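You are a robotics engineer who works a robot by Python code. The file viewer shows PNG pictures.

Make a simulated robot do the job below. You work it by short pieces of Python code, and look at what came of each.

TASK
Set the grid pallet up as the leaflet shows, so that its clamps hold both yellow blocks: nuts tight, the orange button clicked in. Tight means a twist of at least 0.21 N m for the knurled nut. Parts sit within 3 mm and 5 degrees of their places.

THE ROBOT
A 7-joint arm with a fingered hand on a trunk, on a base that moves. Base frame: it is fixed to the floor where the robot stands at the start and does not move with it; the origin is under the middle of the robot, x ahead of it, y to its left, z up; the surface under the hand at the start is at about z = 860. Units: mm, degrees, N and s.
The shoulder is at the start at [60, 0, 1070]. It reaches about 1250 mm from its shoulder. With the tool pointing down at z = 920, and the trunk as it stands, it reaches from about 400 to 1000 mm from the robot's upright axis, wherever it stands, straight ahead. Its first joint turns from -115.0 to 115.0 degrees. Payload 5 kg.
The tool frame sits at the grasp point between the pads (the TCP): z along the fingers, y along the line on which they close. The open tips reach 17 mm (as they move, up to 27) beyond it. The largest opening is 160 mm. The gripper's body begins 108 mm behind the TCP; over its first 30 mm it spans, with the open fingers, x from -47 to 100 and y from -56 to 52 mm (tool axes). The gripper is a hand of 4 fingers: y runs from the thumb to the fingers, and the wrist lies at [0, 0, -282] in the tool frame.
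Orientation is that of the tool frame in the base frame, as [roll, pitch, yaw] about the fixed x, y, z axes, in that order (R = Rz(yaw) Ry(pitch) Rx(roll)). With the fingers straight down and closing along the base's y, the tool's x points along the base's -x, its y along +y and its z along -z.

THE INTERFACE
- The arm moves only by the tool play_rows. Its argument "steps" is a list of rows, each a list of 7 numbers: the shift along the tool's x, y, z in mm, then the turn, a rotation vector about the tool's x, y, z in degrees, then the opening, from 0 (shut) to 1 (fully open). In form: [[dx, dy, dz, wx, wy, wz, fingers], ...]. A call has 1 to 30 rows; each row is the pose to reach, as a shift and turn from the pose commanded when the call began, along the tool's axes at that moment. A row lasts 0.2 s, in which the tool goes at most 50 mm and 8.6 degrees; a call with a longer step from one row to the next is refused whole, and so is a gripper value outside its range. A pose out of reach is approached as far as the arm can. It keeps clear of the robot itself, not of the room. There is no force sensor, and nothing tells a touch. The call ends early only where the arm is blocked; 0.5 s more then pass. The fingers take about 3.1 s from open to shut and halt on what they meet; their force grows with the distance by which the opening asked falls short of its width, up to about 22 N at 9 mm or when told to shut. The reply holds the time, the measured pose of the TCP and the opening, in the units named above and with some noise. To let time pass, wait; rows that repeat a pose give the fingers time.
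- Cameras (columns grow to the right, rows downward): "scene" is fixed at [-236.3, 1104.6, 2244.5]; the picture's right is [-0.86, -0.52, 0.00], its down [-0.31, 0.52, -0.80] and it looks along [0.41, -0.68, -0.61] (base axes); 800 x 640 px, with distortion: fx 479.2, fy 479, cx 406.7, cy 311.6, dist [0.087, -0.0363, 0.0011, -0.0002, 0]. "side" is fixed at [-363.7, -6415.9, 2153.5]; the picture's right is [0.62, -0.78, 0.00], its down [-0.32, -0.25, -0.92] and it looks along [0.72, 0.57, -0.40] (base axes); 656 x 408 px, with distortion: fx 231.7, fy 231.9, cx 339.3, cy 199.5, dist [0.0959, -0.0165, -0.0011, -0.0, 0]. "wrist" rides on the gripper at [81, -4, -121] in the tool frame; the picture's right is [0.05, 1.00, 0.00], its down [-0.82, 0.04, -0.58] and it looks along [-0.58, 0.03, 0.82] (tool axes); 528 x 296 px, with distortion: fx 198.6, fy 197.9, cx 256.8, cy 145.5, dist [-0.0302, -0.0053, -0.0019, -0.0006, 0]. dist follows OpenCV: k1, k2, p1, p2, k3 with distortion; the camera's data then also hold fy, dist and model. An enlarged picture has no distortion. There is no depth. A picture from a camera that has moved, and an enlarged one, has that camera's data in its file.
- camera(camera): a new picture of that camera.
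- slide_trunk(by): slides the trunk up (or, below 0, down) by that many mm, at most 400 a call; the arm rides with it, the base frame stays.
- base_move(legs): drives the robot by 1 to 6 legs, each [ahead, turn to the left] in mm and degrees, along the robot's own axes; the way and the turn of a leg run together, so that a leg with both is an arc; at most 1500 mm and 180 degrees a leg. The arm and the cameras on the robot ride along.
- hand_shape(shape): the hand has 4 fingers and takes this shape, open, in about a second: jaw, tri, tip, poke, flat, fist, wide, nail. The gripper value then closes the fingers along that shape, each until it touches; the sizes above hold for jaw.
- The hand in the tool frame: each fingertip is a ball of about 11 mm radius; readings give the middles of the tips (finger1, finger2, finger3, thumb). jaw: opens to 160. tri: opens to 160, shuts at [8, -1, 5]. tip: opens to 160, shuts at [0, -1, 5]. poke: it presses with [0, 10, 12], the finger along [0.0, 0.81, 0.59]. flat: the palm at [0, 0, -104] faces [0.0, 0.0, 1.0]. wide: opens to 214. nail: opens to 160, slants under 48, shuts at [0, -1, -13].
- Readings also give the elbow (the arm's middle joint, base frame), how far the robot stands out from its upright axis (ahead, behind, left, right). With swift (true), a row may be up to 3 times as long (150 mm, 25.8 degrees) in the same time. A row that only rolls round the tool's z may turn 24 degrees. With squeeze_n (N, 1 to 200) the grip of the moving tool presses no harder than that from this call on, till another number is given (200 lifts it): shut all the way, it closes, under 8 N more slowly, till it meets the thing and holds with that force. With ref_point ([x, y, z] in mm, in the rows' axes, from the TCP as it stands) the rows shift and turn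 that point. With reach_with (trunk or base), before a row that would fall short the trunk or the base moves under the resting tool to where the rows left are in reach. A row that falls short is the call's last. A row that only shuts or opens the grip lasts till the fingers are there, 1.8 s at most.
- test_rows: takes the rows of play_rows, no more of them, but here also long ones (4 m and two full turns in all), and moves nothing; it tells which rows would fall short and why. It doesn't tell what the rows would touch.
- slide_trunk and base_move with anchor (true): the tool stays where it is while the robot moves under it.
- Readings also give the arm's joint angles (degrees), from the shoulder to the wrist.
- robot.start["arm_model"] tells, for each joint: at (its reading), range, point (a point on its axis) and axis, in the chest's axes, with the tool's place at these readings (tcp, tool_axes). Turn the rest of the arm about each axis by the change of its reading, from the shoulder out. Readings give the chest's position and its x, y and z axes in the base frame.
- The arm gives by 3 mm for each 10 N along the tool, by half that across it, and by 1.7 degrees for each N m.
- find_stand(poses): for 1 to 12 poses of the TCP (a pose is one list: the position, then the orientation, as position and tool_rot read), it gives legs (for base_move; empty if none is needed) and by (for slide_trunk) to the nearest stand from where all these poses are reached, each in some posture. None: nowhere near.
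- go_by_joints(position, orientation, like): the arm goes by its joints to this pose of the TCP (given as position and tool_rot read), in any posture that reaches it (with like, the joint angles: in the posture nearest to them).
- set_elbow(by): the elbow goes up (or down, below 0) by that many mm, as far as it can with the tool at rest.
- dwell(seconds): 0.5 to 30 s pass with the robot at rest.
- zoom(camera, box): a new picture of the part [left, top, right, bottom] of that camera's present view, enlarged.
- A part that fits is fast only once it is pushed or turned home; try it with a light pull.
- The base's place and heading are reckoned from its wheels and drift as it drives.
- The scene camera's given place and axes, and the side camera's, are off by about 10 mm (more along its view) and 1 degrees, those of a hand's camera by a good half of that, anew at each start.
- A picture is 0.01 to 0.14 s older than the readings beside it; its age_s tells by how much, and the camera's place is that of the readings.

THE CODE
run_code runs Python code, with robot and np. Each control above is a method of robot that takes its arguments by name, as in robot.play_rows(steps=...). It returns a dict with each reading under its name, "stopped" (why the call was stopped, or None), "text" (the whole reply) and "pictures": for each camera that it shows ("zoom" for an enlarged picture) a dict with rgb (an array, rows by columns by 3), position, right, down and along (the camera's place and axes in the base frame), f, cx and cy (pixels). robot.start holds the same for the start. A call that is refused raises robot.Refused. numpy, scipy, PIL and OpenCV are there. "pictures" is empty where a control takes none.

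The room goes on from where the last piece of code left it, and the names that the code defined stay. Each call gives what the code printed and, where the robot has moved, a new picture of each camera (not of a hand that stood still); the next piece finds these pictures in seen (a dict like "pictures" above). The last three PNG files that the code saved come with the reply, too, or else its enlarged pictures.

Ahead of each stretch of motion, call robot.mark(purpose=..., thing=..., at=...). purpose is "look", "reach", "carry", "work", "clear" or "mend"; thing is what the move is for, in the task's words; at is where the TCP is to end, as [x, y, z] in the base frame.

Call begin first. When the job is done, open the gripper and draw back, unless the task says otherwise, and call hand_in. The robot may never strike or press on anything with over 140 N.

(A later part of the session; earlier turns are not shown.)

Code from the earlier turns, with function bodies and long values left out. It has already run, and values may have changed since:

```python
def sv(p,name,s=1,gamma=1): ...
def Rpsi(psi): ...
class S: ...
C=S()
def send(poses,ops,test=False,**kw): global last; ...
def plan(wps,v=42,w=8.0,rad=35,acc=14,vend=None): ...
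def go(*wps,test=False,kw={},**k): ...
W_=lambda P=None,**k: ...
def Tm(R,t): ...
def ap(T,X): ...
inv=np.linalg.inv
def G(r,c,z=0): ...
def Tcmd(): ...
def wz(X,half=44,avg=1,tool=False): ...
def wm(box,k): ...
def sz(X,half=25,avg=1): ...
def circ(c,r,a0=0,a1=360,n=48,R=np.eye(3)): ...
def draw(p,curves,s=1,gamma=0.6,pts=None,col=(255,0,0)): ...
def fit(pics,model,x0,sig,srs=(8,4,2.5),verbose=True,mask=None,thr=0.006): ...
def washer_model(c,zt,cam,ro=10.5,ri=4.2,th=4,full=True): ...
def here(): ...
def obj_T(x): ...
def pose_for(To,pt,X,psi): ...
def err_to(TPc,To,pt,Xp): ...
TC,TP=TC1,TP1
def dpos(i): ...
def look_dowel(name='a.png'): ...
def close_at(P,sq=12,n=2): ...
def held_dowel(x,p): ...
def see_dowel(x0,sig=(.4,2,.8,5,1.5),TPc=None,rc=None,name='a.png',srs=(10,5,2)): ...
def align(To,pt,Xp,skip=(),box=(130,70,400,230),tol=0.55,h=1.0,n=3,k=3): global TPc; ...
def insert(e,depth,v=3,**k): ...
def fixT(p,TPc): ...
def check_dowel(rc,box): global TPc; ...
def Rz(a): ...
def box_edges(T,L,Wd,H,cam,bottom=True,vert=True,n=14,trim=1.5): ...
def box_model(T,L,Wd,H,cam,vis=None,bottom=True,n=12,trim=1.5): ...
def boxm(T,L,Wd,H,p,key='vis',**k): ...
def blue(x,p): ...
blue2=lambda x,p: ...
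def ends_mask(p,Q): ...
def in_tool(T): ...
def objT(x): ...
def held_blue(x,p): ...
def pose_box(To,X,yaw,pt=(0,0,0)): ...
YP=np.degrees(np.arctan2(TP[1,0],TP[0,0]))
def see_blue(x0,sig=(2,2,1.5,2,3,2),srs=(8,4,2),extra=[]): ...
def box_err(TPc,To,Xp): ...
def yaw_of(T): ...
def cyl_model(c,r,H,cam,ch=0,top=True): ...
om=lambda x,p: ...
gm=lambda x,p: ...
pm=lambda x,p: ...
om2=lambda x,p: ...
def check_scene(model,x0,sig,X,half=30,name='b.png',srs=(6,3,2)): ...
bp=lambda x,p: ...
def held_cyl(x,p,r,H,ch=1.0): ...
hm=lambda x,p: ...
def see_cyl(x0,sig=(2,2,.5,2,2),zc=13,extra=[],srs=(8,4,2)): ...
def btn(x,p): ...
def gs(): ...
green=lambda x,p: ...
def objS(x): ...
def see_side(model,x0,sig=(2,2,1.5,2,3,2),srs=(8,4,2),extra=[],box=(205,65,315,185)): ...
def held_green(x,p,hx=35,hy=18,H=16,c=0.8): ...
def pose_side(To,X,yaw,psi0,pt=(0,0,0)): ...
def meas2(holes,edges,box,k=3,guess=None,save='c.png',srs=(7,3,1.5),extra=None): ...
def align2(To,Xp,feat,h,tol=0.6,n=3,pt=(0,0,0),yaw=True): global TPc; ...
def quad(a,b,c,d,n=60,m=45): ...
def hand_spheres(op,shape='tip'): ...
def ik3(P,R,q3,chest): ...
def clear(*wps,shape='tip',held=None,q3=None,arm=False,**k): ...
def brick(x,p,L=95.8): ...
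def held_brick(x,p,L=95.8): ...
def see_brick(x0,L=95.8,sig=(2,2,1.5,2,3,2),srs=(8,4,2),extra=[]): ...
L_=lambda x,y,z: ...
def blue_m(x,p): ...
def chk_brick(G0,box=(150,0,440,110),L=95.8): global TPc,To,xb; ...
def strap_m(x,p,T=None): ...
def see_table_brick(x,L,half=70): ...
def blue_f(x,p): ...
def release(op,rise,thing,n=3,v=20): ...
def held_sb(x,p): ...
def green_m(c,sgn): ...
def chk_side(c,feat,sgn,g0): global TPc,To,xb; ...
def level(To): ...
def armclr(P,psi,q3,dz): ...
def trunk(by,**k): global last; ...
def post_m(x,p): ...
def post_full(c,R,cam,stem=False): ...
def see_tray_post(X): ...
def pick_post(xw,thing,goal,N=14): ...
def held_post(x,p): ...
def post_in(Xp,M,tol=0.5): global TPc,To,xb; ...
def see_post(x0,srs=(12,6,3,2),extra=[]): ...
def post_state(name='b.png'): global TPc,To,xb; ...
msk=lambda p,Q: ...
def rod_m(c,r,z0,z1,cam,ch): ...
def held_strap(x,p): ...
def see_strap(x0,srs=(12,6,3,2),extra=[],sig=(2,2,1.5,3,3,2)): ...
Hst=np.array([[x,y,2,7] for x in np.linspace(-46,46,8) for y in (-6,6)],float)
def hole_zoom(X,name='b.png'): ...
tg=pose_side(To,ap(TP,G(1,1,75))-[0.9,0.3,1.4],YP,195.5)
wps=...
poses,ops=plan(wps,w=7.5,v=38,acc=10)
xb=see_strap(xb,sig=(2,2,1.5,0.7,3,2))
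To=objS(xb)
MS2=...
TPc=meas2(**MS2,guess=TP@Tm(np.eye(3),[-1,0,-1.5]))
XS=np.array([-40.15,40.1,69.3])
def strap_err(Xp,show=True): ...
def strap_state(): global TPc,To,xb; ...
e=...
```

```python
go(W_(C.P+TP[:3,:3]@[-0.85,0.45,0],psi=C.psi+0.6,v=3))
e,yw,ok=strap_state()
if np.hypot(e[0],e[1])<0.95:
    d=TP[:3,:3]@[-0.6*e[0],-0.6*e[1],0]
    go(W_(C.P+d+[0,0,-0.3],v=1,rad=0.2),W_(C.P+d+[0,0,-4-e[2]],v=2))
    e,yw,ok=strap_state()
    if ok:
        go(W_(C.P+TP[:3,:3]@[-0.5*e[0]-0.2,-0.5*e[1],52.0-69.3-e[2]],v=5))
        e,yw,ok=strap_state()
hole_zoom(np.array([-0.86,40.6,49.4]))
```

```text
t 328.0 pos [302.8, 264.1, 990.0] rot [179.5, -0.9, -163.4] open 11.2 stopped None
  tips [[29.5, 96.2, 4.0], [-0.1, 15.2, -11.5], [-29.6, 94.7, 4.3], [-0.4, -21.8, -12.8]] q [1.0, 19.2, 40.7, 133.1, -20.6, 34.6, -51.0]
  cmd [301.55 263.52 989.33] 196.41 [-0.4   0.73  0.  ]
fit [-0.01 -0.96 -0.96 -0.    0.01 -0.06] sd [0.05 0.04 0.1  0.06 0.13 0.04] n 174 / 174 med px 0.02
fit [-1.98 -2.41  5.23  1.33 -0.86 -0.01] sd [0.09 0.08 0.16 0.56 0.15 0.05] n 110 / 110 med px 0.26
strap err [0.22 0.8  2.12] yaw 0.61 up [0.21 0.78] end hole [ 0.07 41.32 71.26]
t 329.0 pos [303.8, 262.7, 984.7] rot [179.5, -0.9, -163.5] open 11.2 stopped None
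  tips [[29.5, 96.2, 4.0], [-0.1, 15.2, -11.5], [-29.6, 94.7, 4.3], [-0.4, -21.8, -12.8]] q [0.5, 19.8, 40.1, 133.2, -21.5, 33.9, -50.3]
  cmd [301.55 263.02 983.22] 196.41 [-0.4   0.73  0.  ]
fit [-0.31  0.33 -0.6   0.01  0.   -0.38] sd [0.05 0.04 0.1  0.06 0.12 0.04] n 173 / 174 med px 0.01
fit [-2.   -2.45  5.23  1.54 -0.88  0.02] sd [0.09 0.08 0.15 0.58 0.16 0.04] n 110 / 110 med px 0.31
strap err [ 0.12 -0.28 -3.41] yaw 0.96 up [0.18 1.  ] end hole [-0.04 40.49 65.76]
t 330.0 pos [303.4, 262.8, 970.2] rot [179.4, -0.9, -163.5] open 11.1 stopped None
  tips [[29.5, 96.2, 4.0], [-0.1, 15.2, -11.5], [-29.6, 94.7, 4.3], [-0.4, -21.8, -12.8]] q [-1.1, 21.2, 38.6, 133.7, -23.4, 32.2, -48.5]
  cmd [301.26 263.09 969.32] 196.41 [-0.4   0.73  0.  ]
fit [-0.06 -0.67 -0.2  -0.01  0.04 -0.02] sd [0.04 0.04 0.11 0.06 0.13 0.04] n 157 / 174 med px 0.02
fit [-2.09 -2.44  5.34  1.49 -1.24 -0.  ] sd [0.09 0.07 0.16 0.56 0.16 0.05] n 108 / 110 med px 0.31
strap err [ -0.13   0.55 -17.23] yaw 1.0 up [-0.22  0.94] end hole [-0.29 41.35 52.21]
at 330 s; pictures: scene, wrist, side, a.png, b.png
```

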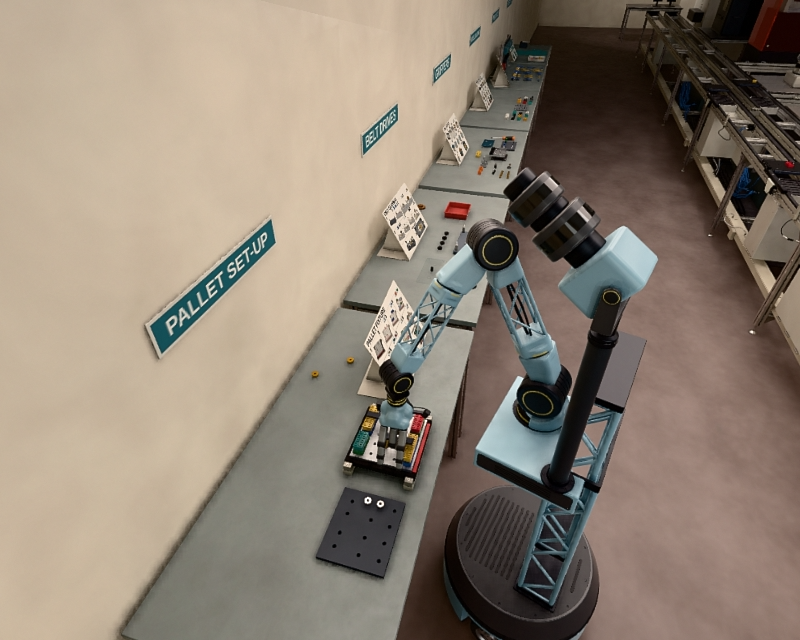

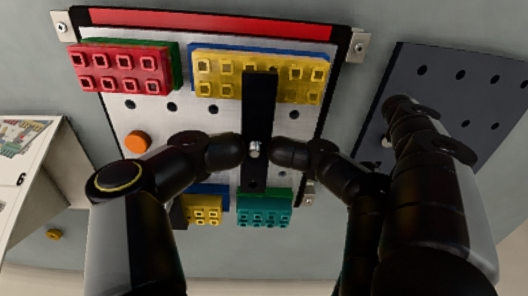

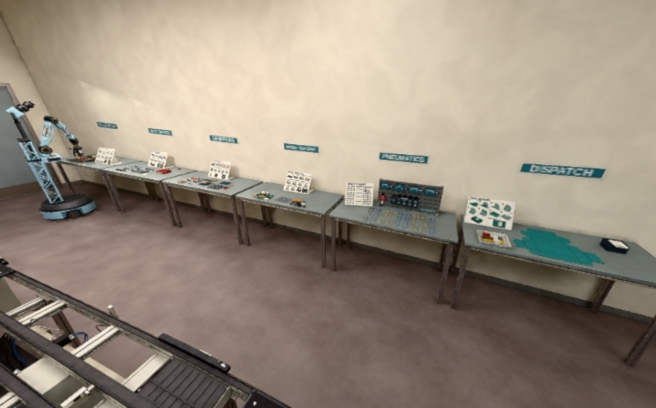

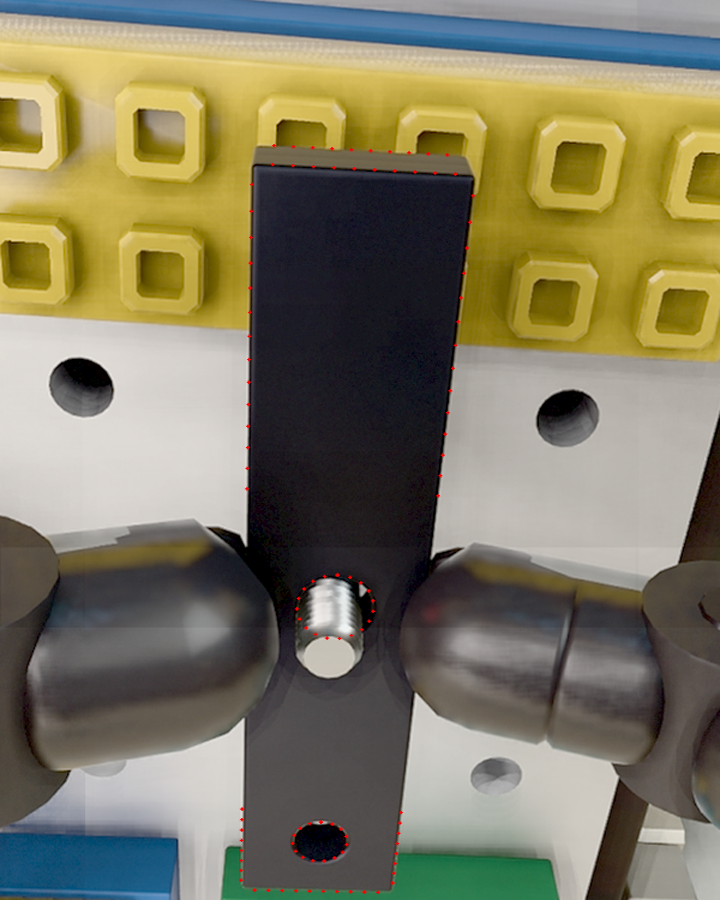

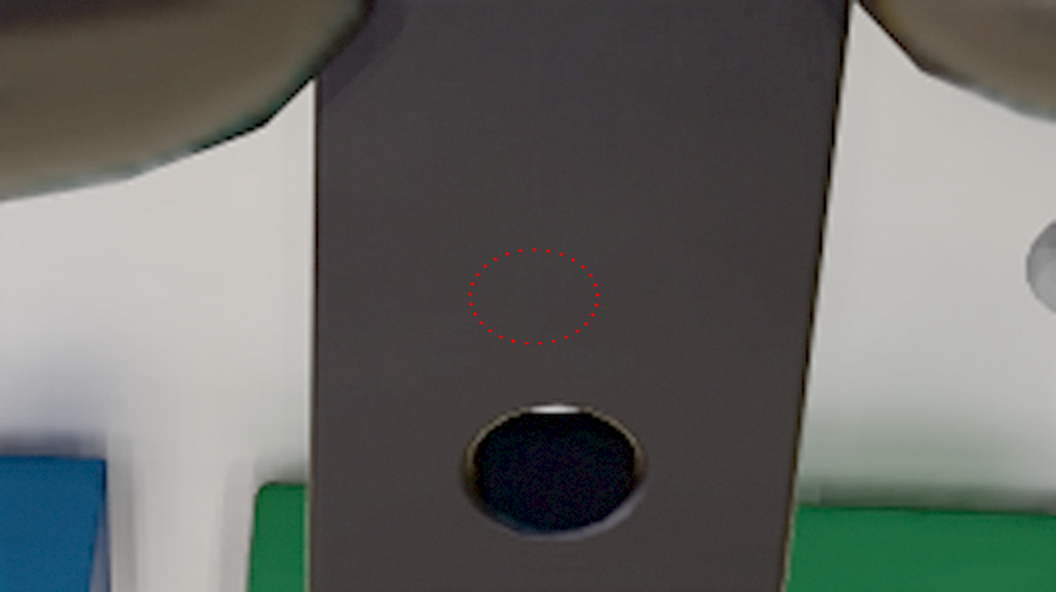

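```python
d=TP[:3,:3]@[-0.4,-0.65,0]
go(W_(C.P+d+[0,0,-0.7],psi=C.psi-0.2,v=1,rad=0.2),W_(C.P+d+[0,0,-6.5],v=2))
e,yw,ok=strap_state()
if ok:
    go(W_(C.P+TP[:3,:3]@[-0.4*e[0],-0.4*e[1],39.2-69.3-e[2]],v=3))
    e,yw,ok=strap_state()
hole_zoom(np.array([-0.86,40.6,49.4]))
```

```text
t 331.0 pos [302.1, 263.4, 963.9] rot [179.4, -0.9, -163.5] open 10.7 stopped None
  tips [[29.9, 95.6, 3.5], [0.5, 16.1, -11.7], [-30.4, 93.7, 4.5], [-0.3, -21.6, -12.1]] q [-1.7, 22.0, 37.8, 133.9, -24.3, 31.4, -47.8]
  cmd [301.05 262.36 962.82] 196.21 [-0.4   0.73  0.  ]
fit [-0.5  -0.02  0.05  0.03 -0.02 -0.19] sd [0.04 0.04 0.12 0.07 0.14 0.04] n 150 / 174 med px 0.01
fit [-2.15 -3.11  5.52  1.18 -1.37  0.06] sd [0.1  0.08 0.18 0.61 0.17 0.05] n 109 / 110 med px 0.53
strap err [ -0.11  -0.85 -23.98] yaw 0.92 up [-0.33  0.65] end hole [-0.27 39.89 45.55]
t 332.0 pos [302.5, 263.6, 959.6] rot [179.5, -0.7, -163.9] open 10.4 stopped None
  tips [[29.9, 95.6, 3.5], [0.5, 16.1, -11.7], [-30.4, 93.7, 4.5], [-0.3, -21.6, -12.1]] q [-2.5, 22.5, 36.9, 134.0, -25.1, 30.7, -46.6]
  cmd [301.  262.7 956.7] 196.21 [-0.4   0.73  0.  ]
fit [ 0.24  0.56 -0.62  0.01  0.02  0.39] sd [0.05 0.04 0.14 0.08 0.16 0.05] n 145 / 174 med px 0.03
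fit [-2.29 -3.09  5.66  0.69 -1.73  0.04] sd [0.1  0.07 0.17 0.54 0.15 0.05] n 108 / 110 med px 0.38
strap err [  0.05  -0.75 -29.63] yaw 0.55 up [-0.69  0.18] end hole [-0.11 39.74 40.15]
at 332 s; pictures: scene, wrist, side, a.png, b.png
```

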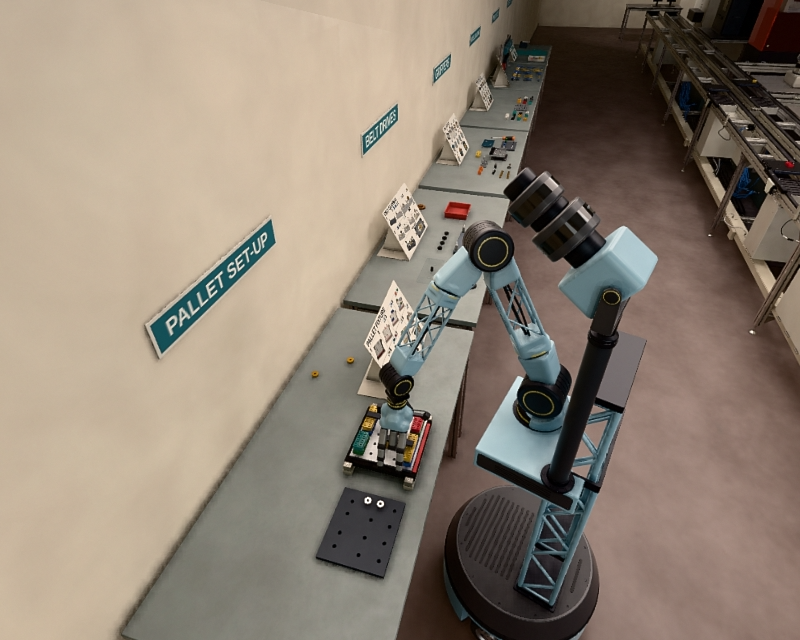

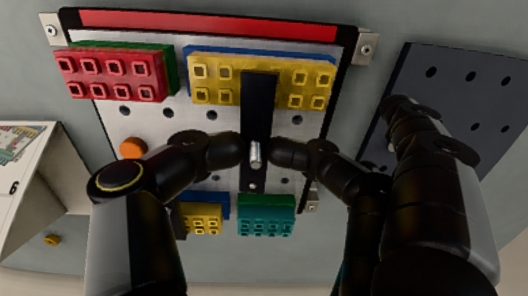

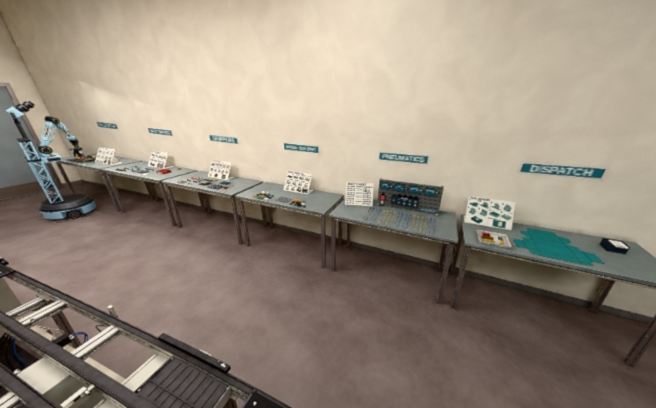

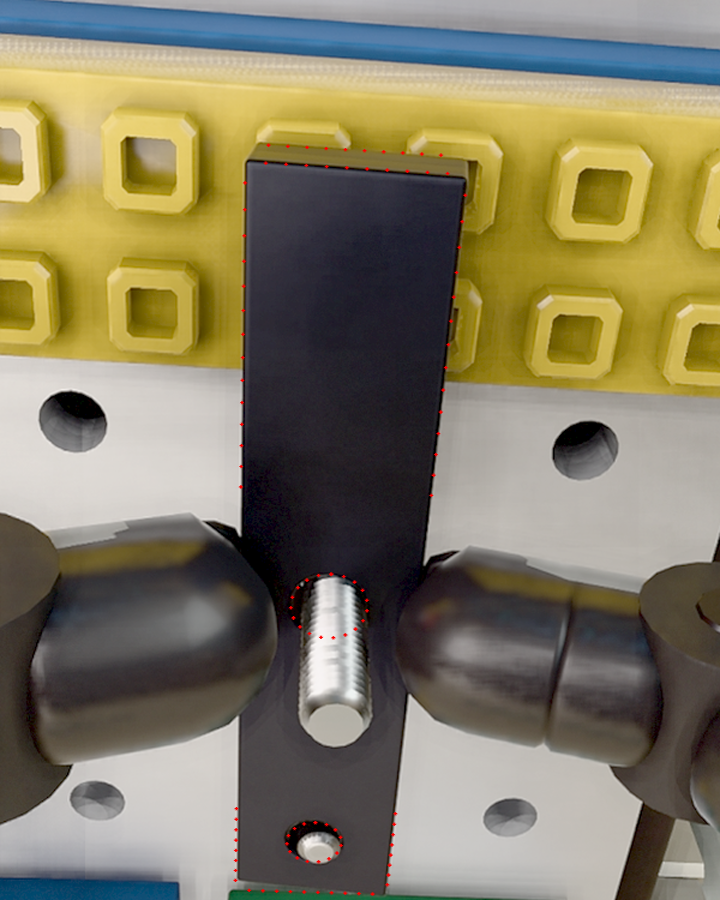

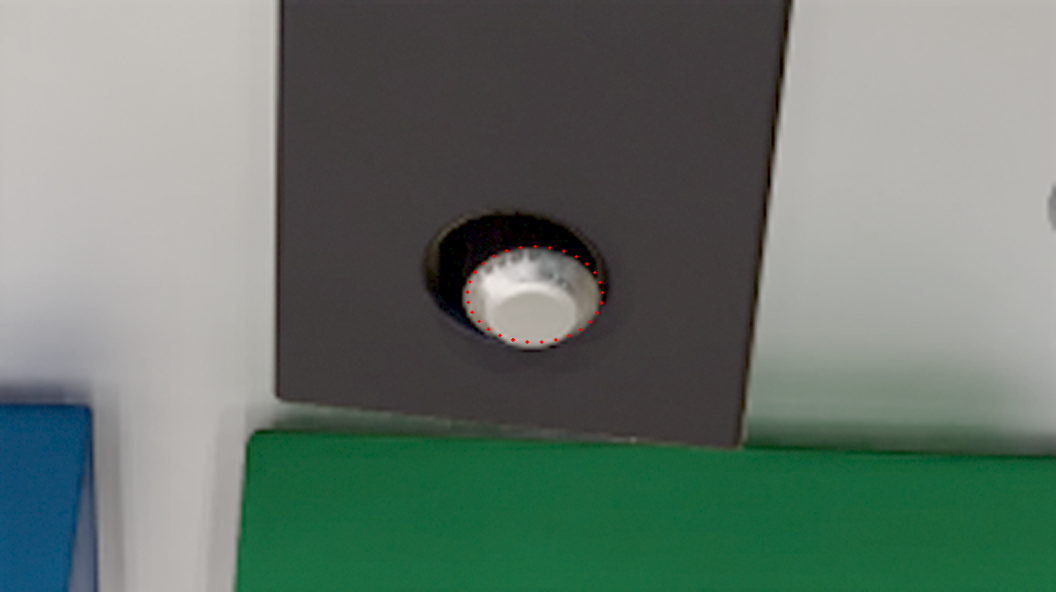

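```python
release(0.2,42,'second black strap')
s=sz(np.array([278,441,880.]),14,4);sv(s,'c.png',1.3,0.8)
sv(sz(ap(TP,G(2,2,20)),45,2),'b.png',1.3,0.8)
m=wm([190,50,330,200],5);sv(m,'a.png',1.2,0.6)
```

```text
t 334.7 pos [301.8, 264.5, 998.5] rot [179.4, -0.7, -163.9] open 31.7 stopped None
  tips [[30.3, 124.8, -15.0], [0.5, 25.6, -10.4], [-29.5, 124.2, -15.6], [0.2, -29.0, -13.7]] q [1.6, 18.0, 41.5, 133.0, -19.1, 35.4, -51.6]
  cmd [301.  262.7 998.7] 196.21 [-0.4   0.73  0.  ]
at 335 s; pictures: scene, wrist, side, c.png, b.png, a.png
```

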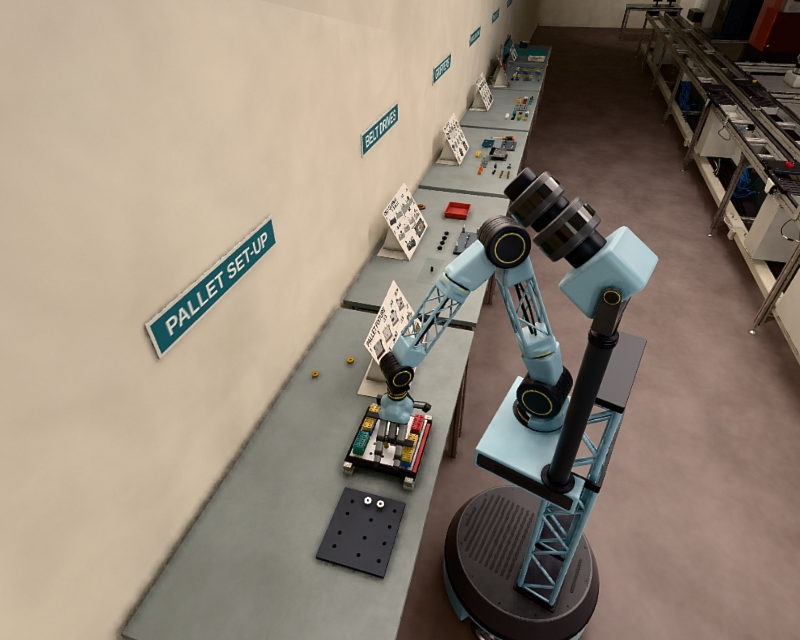

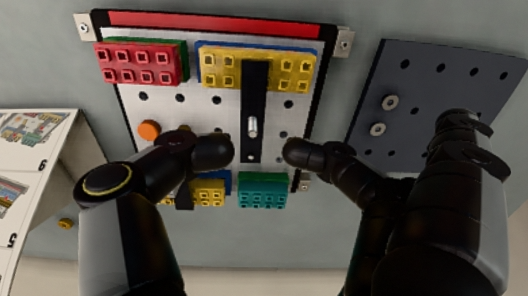

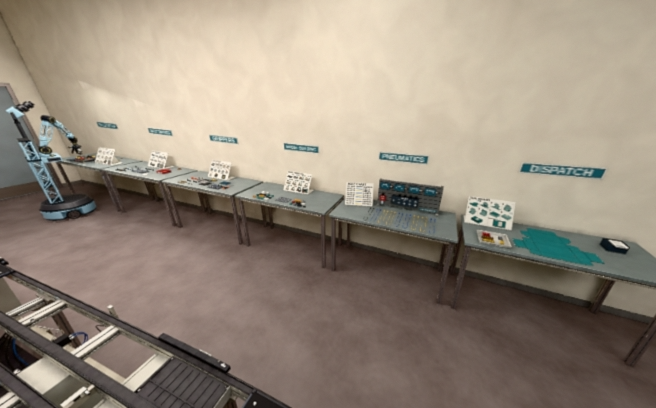

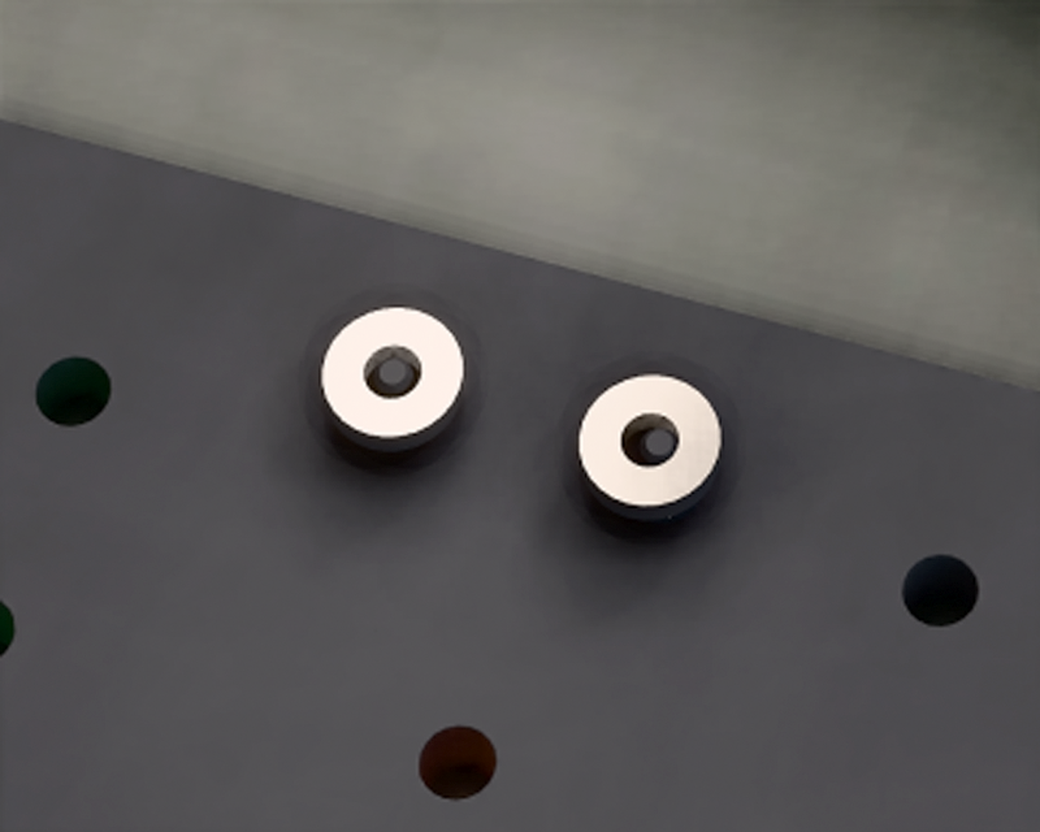

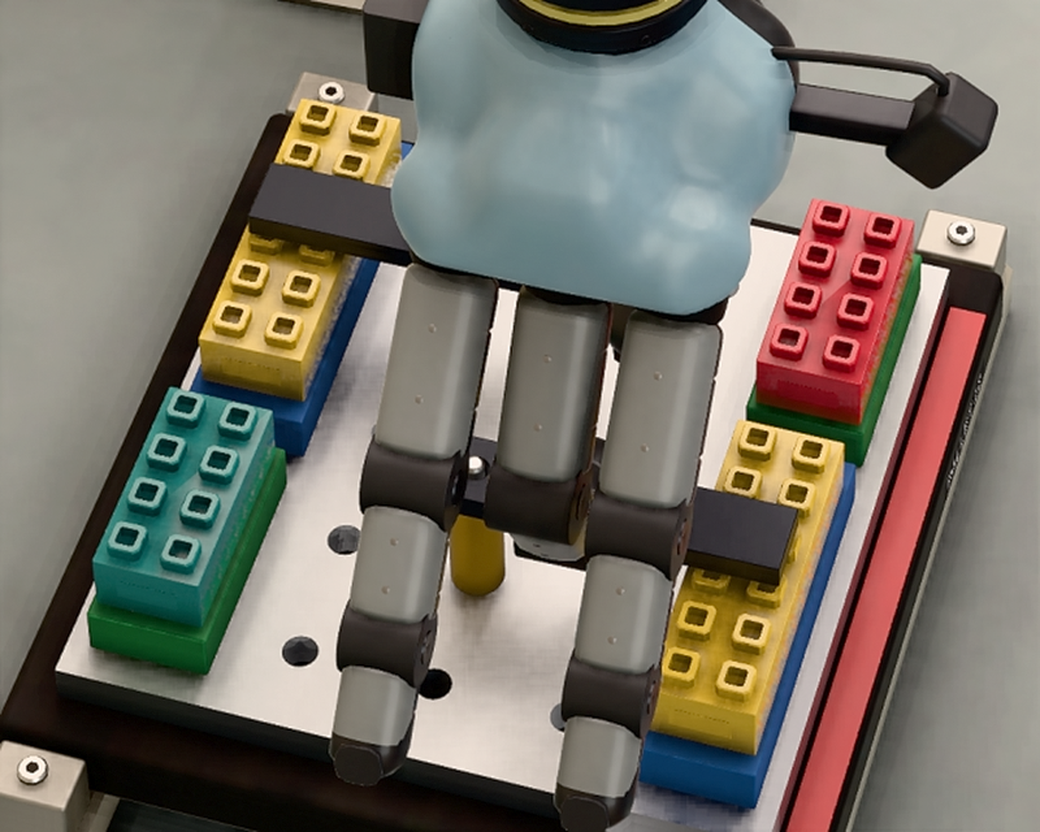

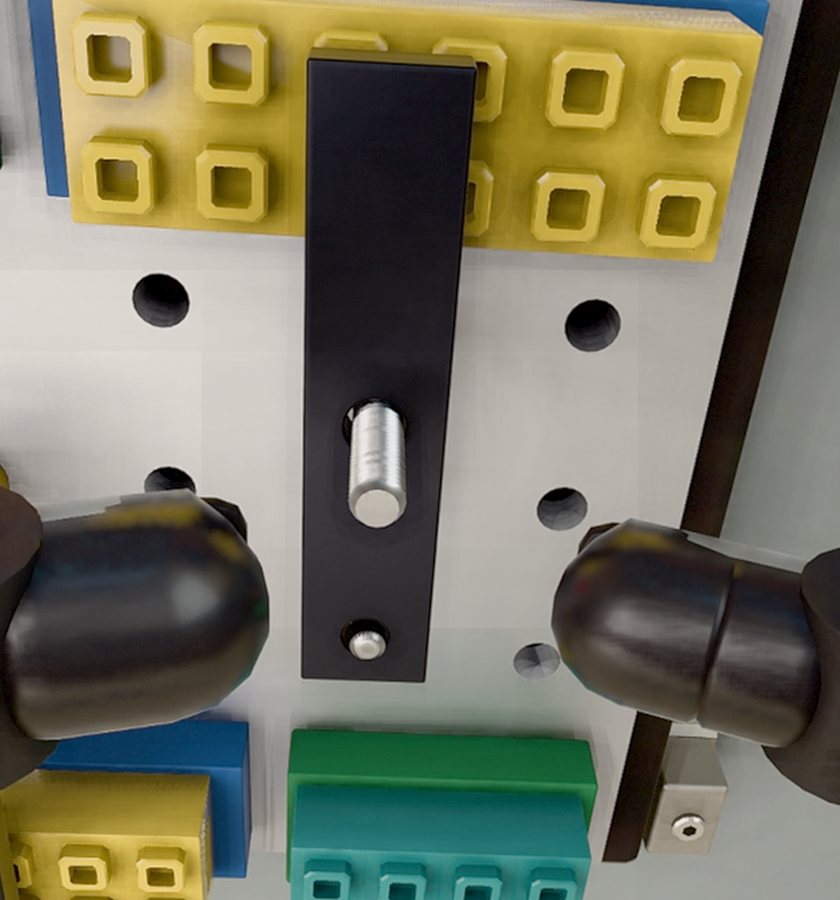

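```python
TPc=meas2(holes=[(1,4),(1,3),(1,2),(1,0),(2,0)],edges=MS2['edges'],box=MS2['box'],k=4,guess=TP@Tm(np.eye(3),[0,0,0]),save=None)
pw=fixT(wz(np.array([278,441,880.]),32,4),TPc)
XW=[]
for c in [(257.5,435.3),(298,446)]:
    x=fit([s,pw],lambda x,p:washer_model(x[:2],x[2],p['T'][:3,3],x[3],x[4],x[5]),[c[0],c[1],883,10.5,4.2,4],[2,2,2,.5,.5,1],srs=(12,6,3,2));XW.append(x)
sv(draw(pw,sum([washer_model(x[:2],x[2],pw['T'][:3,3],*x[3:]) for x in XW],[]),2,0.4),'a.png')
sv(s,'b.png',1.3,0.4)
print([ap(inv(TP),x[:3]) for x in XW])
```

```text
fit [-0.02 -1.79 -0.79 -0.13 -0.1   0.19] sd [0.05 0.04 0.09 0.07 0.12 0.04] n 202 / 202 med px 0.04
fit [258.9  435.09 881.92  10.57   4.24   0.05] sd [0.03 0.03 0.05 0.03 0.04 0.11] n 154 / 176 med px 0.26
fit [297.96 445.95 881.94  10.53   4.26   0.11] sd [0.04 0.03 0.05 0.03 0.04 0.11] n 167 / 176 med px 0.39
[array([-38.66, 220.09, -31.29]), array([  1.89, 220.1 , -31.28])]
at 335 s; pictures: a.png, b.png
```

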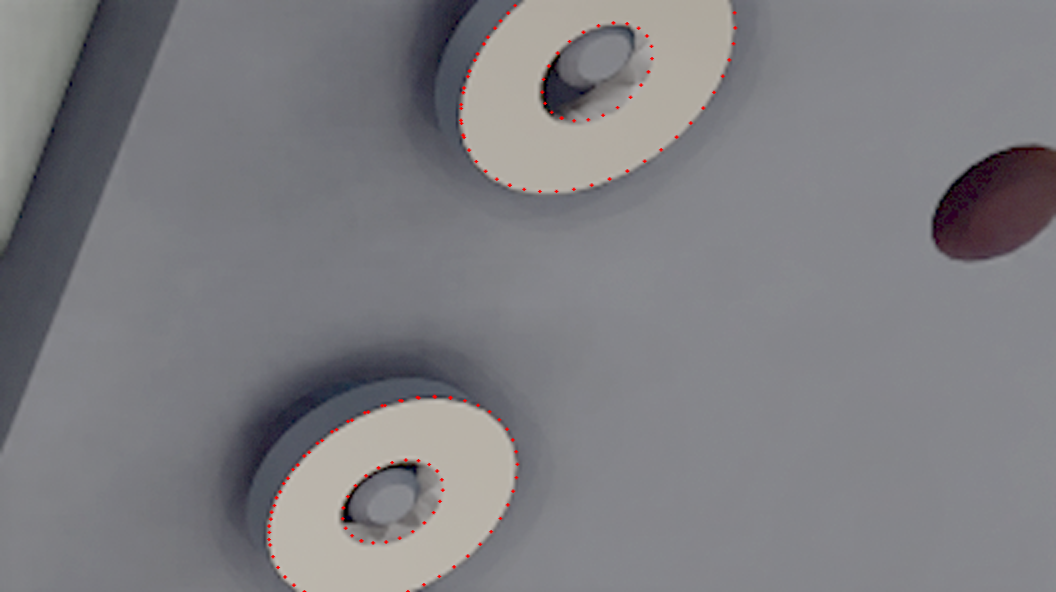

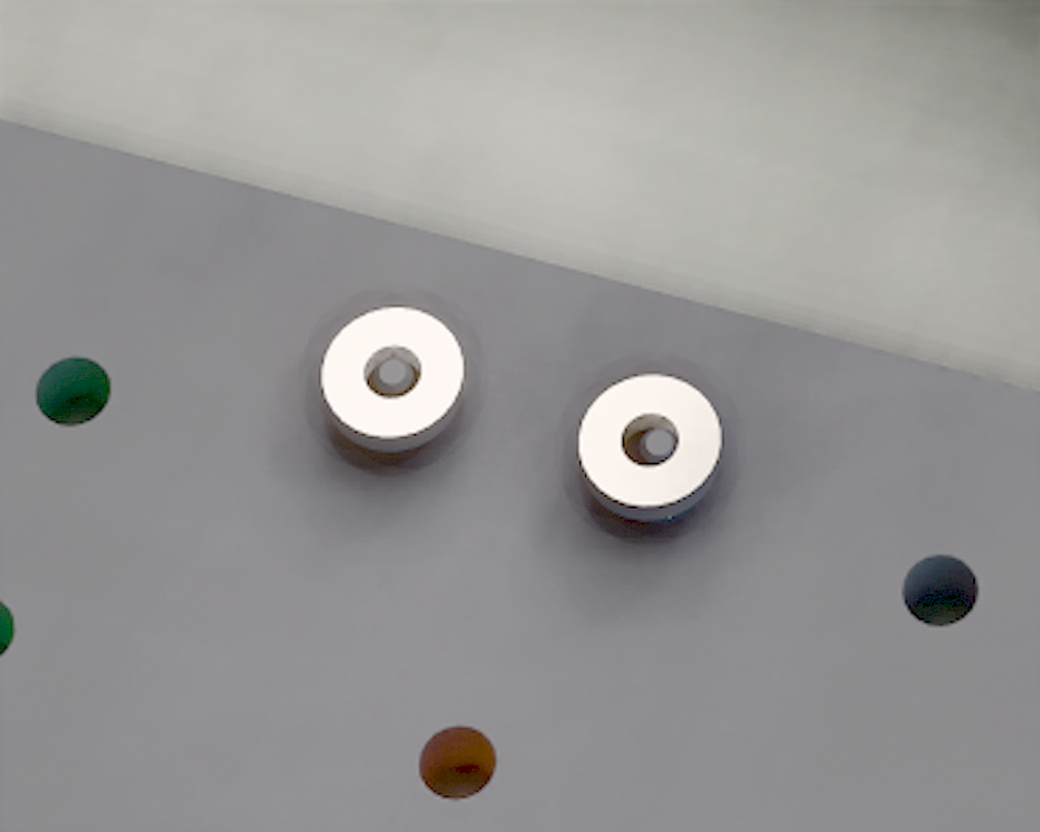

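```python
OFF=np.array([0.9,0.2,1.2])
PW=np.r_[XW[0][:2],881.9+19]-OFF+Rpsi(195.5)@[0,1.2,0]
robot.mark(purpose='reach',thing='first washer',at=PW.tolist())
wps=[W_(L_(-39,215,88),psi=195.5,tilt=[0,0,0],rad=60),W_(PW,v=30)]
clear(*wps,shape='nail')
go(*wps)
def see_tray_washer(X):
    p=wz(np.r_[X[:2],881],36,3)
    md=lambda x,p:washer_model(x[:2],x[2],p['T'][:3,3],10.55,4.25,4)[:2]
    x=fit([p],md,[X[0]-0.9,X[1]-0.2,880.7],[3,3,1.2],srs=(16,8,4,2))
    sv(draw(p,washer_model(x[:2],x[2],p['T'][:3,3],10.55,4.25,4),2,0.5),'a.png');print('in tool',ap(inv(Tcmd()),x));return x
xw=see_tray_washer(XW[0])
```

```text
10 rows {'leaflet': (207, 0, [0.0, -65.0, -63.0]), 'stud11': (13, 1, [0.0, -29.0, -14.0]), 'stud33': (79, 0, [0.0, -49.0, -25.0]), 'postA': (48, 1, [0.0, -29.0, -14.0]), 'postB': (62, 0, [0.0, -49.0, -25.0]), 'wall': (450, 5)} fingers at end 32
t 337.3 pos [260.3, 435.9, 901.7] rot [-179.9, 0.0, -164.3] open 31.7 stopped None
  tips [[30.3, 124.8, -15.0], [0.5, 25.6, -10.4], [-29.5, 124.2, -15.6], [0.2, -29.0, -13.7]] q [-28.4, 34.7, 30.1, 122.3, -33.8, 31.1, -21.9]
  cmd [257.68 436.05 899.7 ] 195.5 [0. 0. 0.]
fit [257.33 435.63 879.98] sd [0.14 0.06 0.26] n 72 / 72 med px 0.25
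in tool [ 0.45 -0.31 19.72]
at 337 s; pictures: scene, wrist, side, a.png
```

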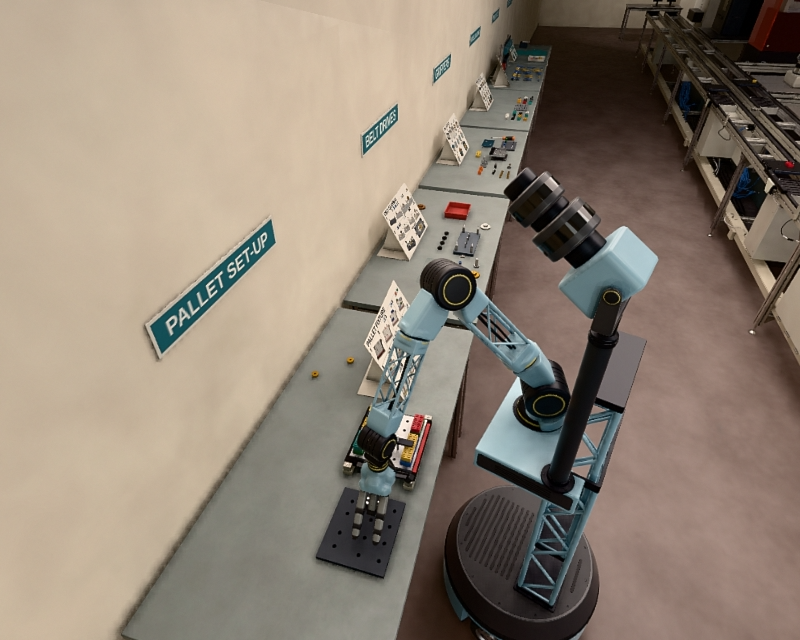

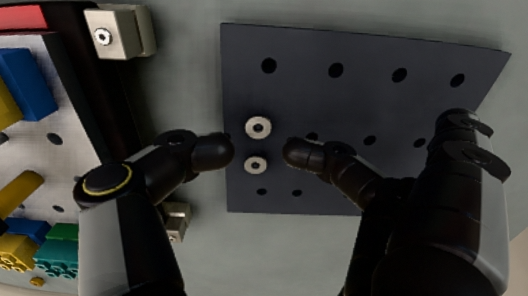

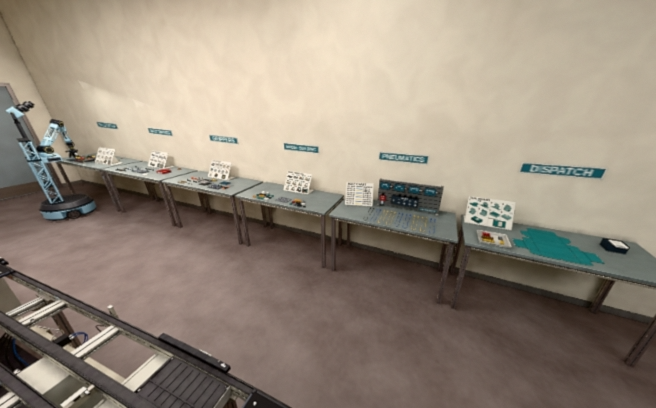

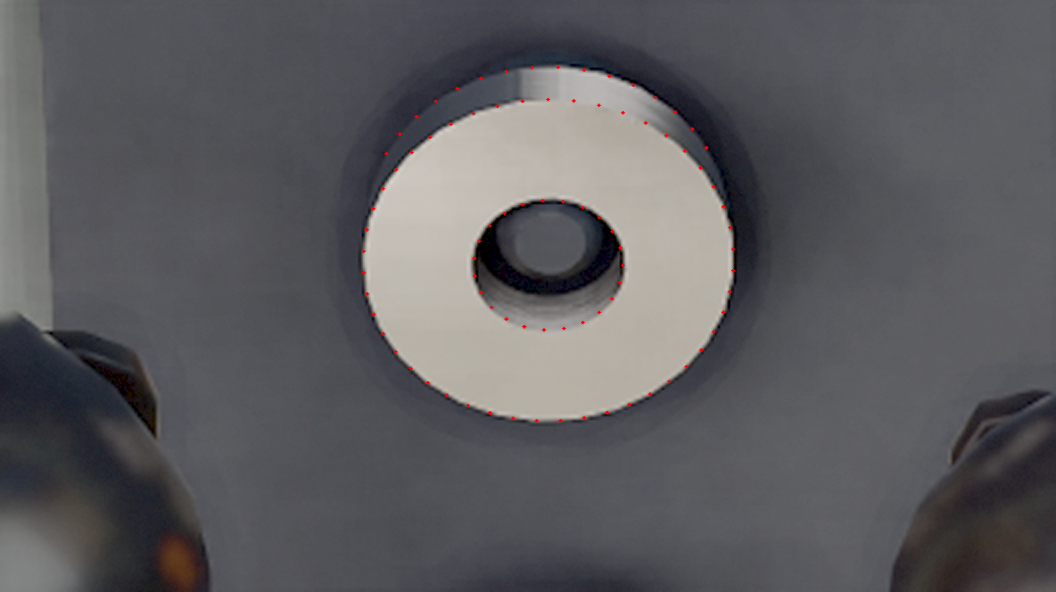

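```python
def held_washer(x,p):
    """x: middle of the top face in tool, two tilts"""
    T=obj_T(x);cs=[circ([0,0,0],10.55,-50,50,22),circ([0,0,0],10.55,150,210,14),circ([0,0,0],4.25,0,360,28),circ([0,0,-4],10.55,-45,45,20)]
    return [ap(T,c) for c in cs]
def see_washer(x0,srs=(14,7,3,2),extra=[],sig=(2,2,1.5,3,3)):
    wa=wz([0,0,-1],30,3,tool=True);wt=dict(wa,T=TC)
    x=fit([wt],held_washer,x0,sig,srs=srs);sv(draw(wa,[ap(Tcmd(),c) for c in held_washer(x,wt)]+extra,2,0.5),'a.png');return x
def down_to_washer(xw,thing):
    t=ap(inv(Tcmd()),xw);P=C.P+C.R@[t[0],t[1]+1.2,t[2]+2.0]
    robot.mark(purpose='reach',thing=thing,at=P.tolist())
    go(W_(P,v=10))
    return see_washer([0,-1.2,-2,0,0],sig=(2,2,1.5,.3,.3))
x_a=down_to_washer(xw,'first washer')
if abs(x_a[0])<1.3 and abs(x_a[2]+2)<1.0:
    send([here()]*2,[0,0],squeeze_n=8)
    xb=see_washer(x_a)
```

```text
t 338.3 pos [259.2, 436.3, 879.6] rot [-179.9, 0.0, -164.4] open 31.7 stopped None
  tips [[30.3, 124.8, -15.0], [0.5, 25.6, -10.4], [-29.5, 124.2, -15.6], [0.2, -29.0, -13.7]] q [-30.3, 36.8, 28.0, 122.4, -35.7, 28.9, -20.1]
  cmd [257.01 436.78 877.98] 195.5 [0. 0. 0.]
fit [-0.58 -1.01 -2.76 -0.06  0.08] sd [0.18 0.03 0.28 0.26 0.24] n 84 / 84 med px 0.28
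t 340.2 pos [258.8, 436.2, 878.5] rot [-179.9, 0.0, -164.3] open 10.8 stopped None
  tips [[29.7, 108.4, -2.8], [-0.2, 14.7, -11.2], [-29.3, 109.3, -3.2], [0.2, -20.8, -13.3]] q [-30.4, 36.7, 27.9, 122.4, -35.7, 28.8, -20.0]
  cmd [257.01 436.78 877.98] 195.5 [0. 0. 0.]
fit [-0.7  -2.67 -3.19  0.14  0.58] sd [0.24 0.03 0.36 0.44 0.34] n 84 / 84 med px 0.27
at 340 s; pictures: scene, wrist, side, a.png
```

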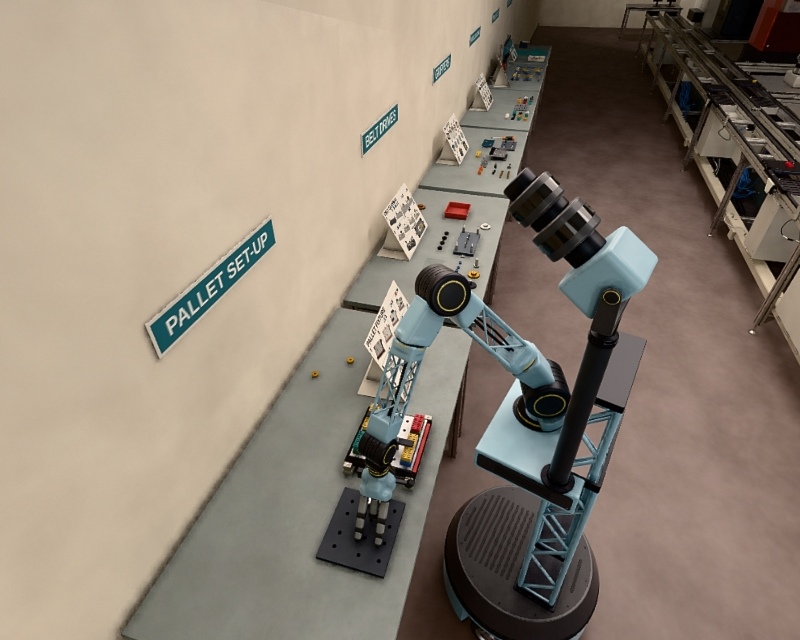

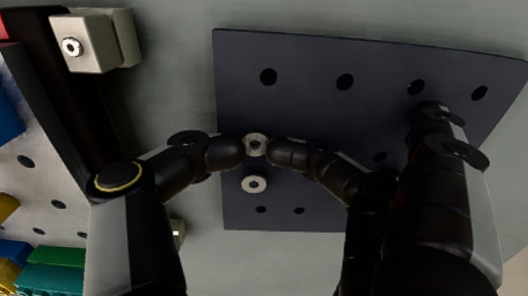

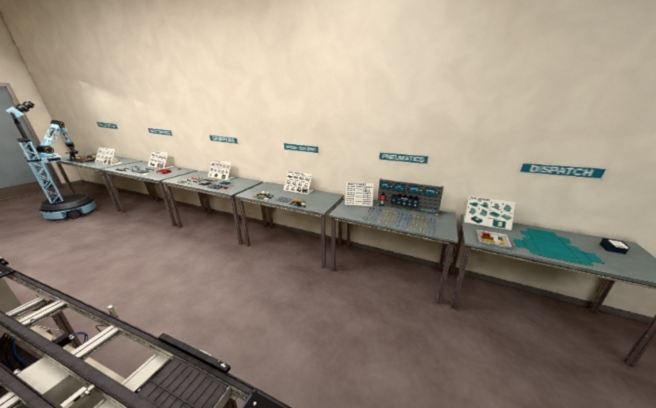

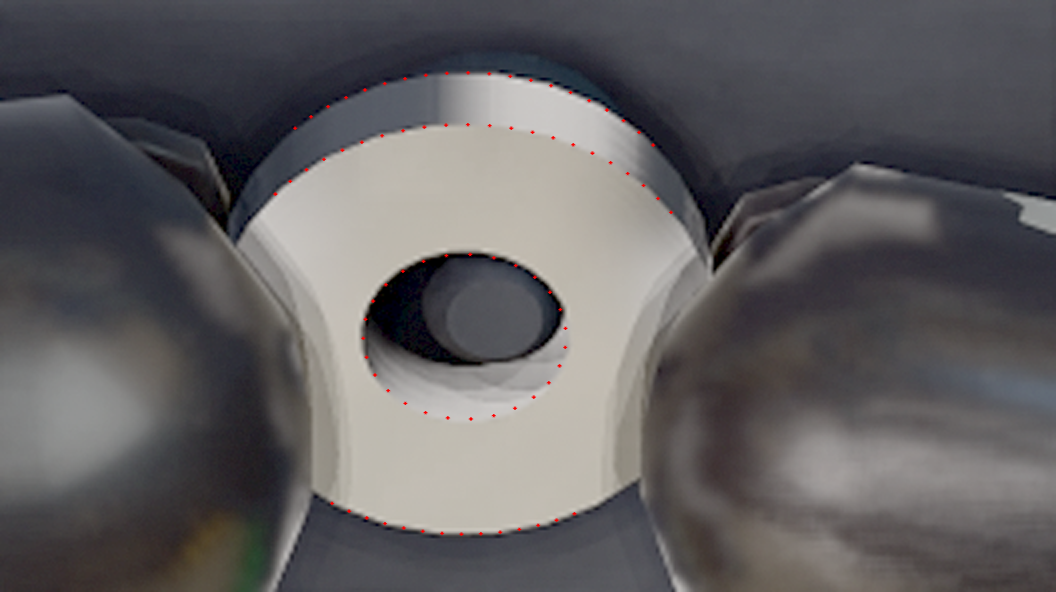

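```python
robot.mark(purpose='carry',thing='first washer',at=ap(TP,G(1,1,50)).tolist())
P0=C.P.copy();send([(P0+C.R@[0,0.4,0]+[0,0,z],C.psi,C.tilt) for z in (2,6,13,18)],[0]*4)
xb=see_washer(xb)
```

```text
t 341.5 pos [258.0, 437.3, 896.4] rot [-179.9, 0.0, -164.3] open 10.2 stopped None
  tips [[29.3, 95.0, 4.9], [-0.2, 14.7, -11.2], [-29.3, 94.2, 3.8], [0.2, -20.8, -13.3]] q [-29.2, 35.1, 29.5, 122.6, -34.2, 30.4, -21.1]
  cmd [256.9  437.17 895.98] 195.5 [0. 0. 0.]
fit [-0.72 -2.68 -3.03 -0.08  0.46] sd [0.24 0.04 0.36 0.51 0.35] n 84 / 84 med px 0.33
at 342 s; pictures: scene, wrist, side, a.png
```

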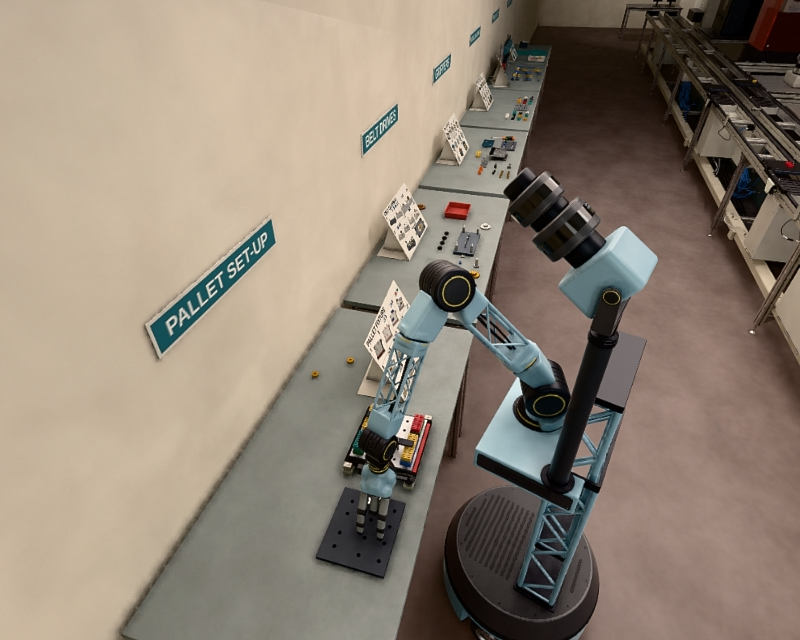

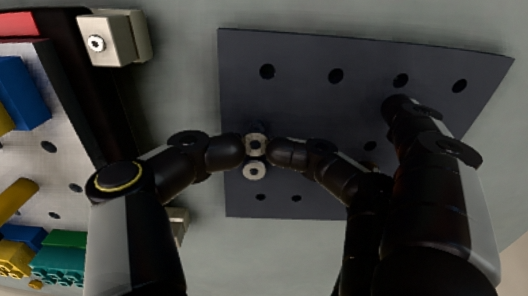

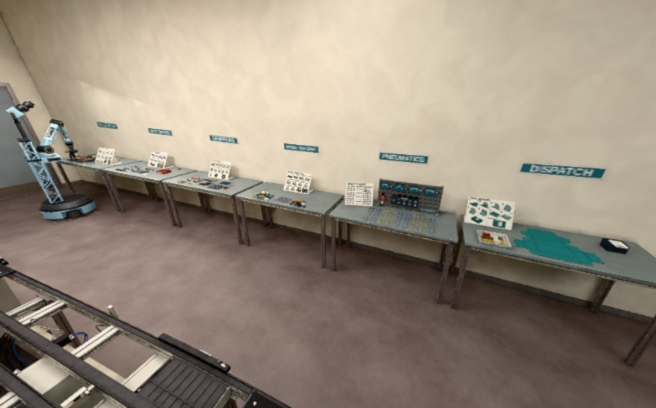

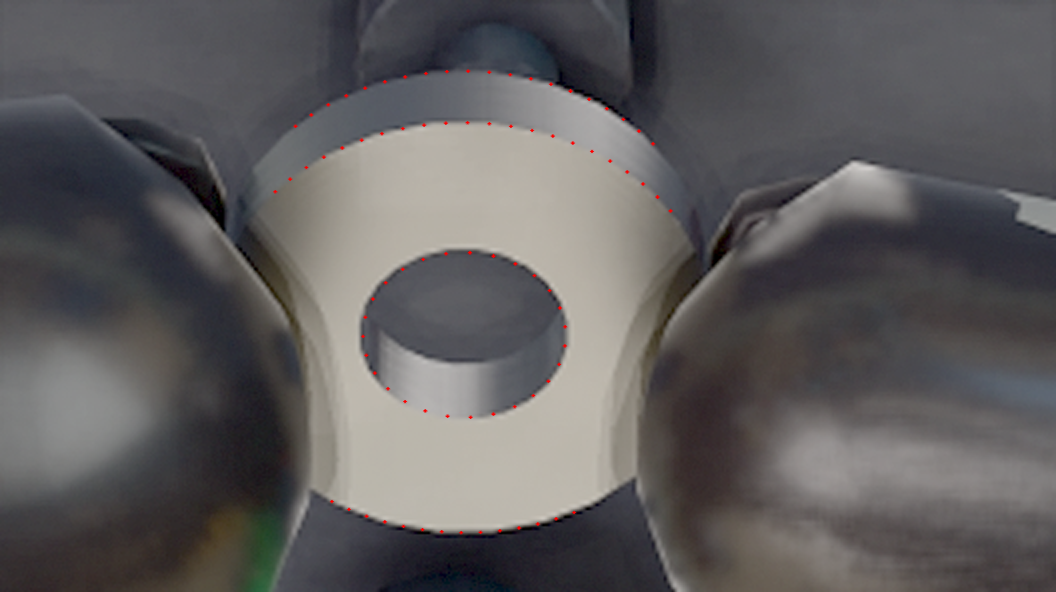

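```python
To=obj_T(xb);PT=(0,0,-4)
tg=pose_for(To,PT,ap(TP,np.array([-40.15,40.1,73.5]))-[0.7,0.2,0.6],195.5);tg['tilt']=np.zeros(3);print(tg)
wps=[W_(L_(-39,205,84),rad=50),W_(tg['P']+[0,0,10],rad=10,v=34),W_(tg['P'],v=8)]
clear(*wps,shape='nail',held=(11,np.zeros((0,4))),v=38,acc=10)
go(*wps,v=38,acc=10)
MW=dict(holes=[(1,4),(1,3),(1,2),(1,0)],edges=MS2['edges'],box=MS2['box'],k=4)
XS=np.array([-40.15,40.1,69.3])
def washer_state(first=False):
    global TPc,xb,To
    TPc=meas2(**MW,guess=TP@Tm(np.eye(3),[-0.5,0,-0.8]) if first else TPc,save='c.png' if first else None)
    x2=see_washer(xb,srs=(10,5,3,2),extra=[circ(ap(TPc,XS),3.0,n=24)],sig=(1,1,0.5,2,2));ok=abs(x2[2]-xb[2])<0.8 and np.abs(x2[3:]-xb[3:]).max()<3
    xb=x2;To=obj_T(xb);e=err_to(TPc,To,PT,XS);print('washer err',e,'ok',ok);return e,ok
e,ok=washer_state(True)
```

```text
{'P': array([303.53, 263.46, 987.07]), 'psi': 195.5, 'tilt': array([0., 0., 0.])}
12 rows {'leaflet': (206, 11, [0.0, -58.0, -63.0]), 'stud11': (7, 11, [0.0, -18.0, -14.0]), 'stud33': (77, 11, [0.0, -38.0, -25.0]), 'postA': (40, 11, [0.0, -18.0, -14.0]), 'postB': (57, 11, [0.0, -38.0, -25.0]), 'wall': (450, 3)} fingers at end 0
t 344.2 pos [304.4, 264.8, 987.4] rot [180.0, 0.0, -164.4] open 10.2 stopped None
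  tips [[29.3, 95.0, 4.9], [-0.2, 14.7, -11.2], [-29.3, 94.2, 3.8], [0.2, -20.8, -13.3]] q [-0.1, 19.0, 39.9, 133.5, -22.1, 33.6, -48.4]
  cmd [303.53 263.46 987.07] 195.5 [0. 0. 0.]
fit [-0.67 -0.62 -1.12 -0.06 -0.03 -0.11] sd [0.05 0.04 0.1  0.06 0.13 0.04] n 173 / 174 med px 0.01
fit [-0.83 -2.7  -2.97  0.16  0.64] sd [0.2  0.04 0.3  0.47 0.3 ] n 84 / 84 med px 0.35
washer err [0.5  0.43 5.51] ok True
at 344 s; pictures: scene, wrist, side, c.png, a.png
```

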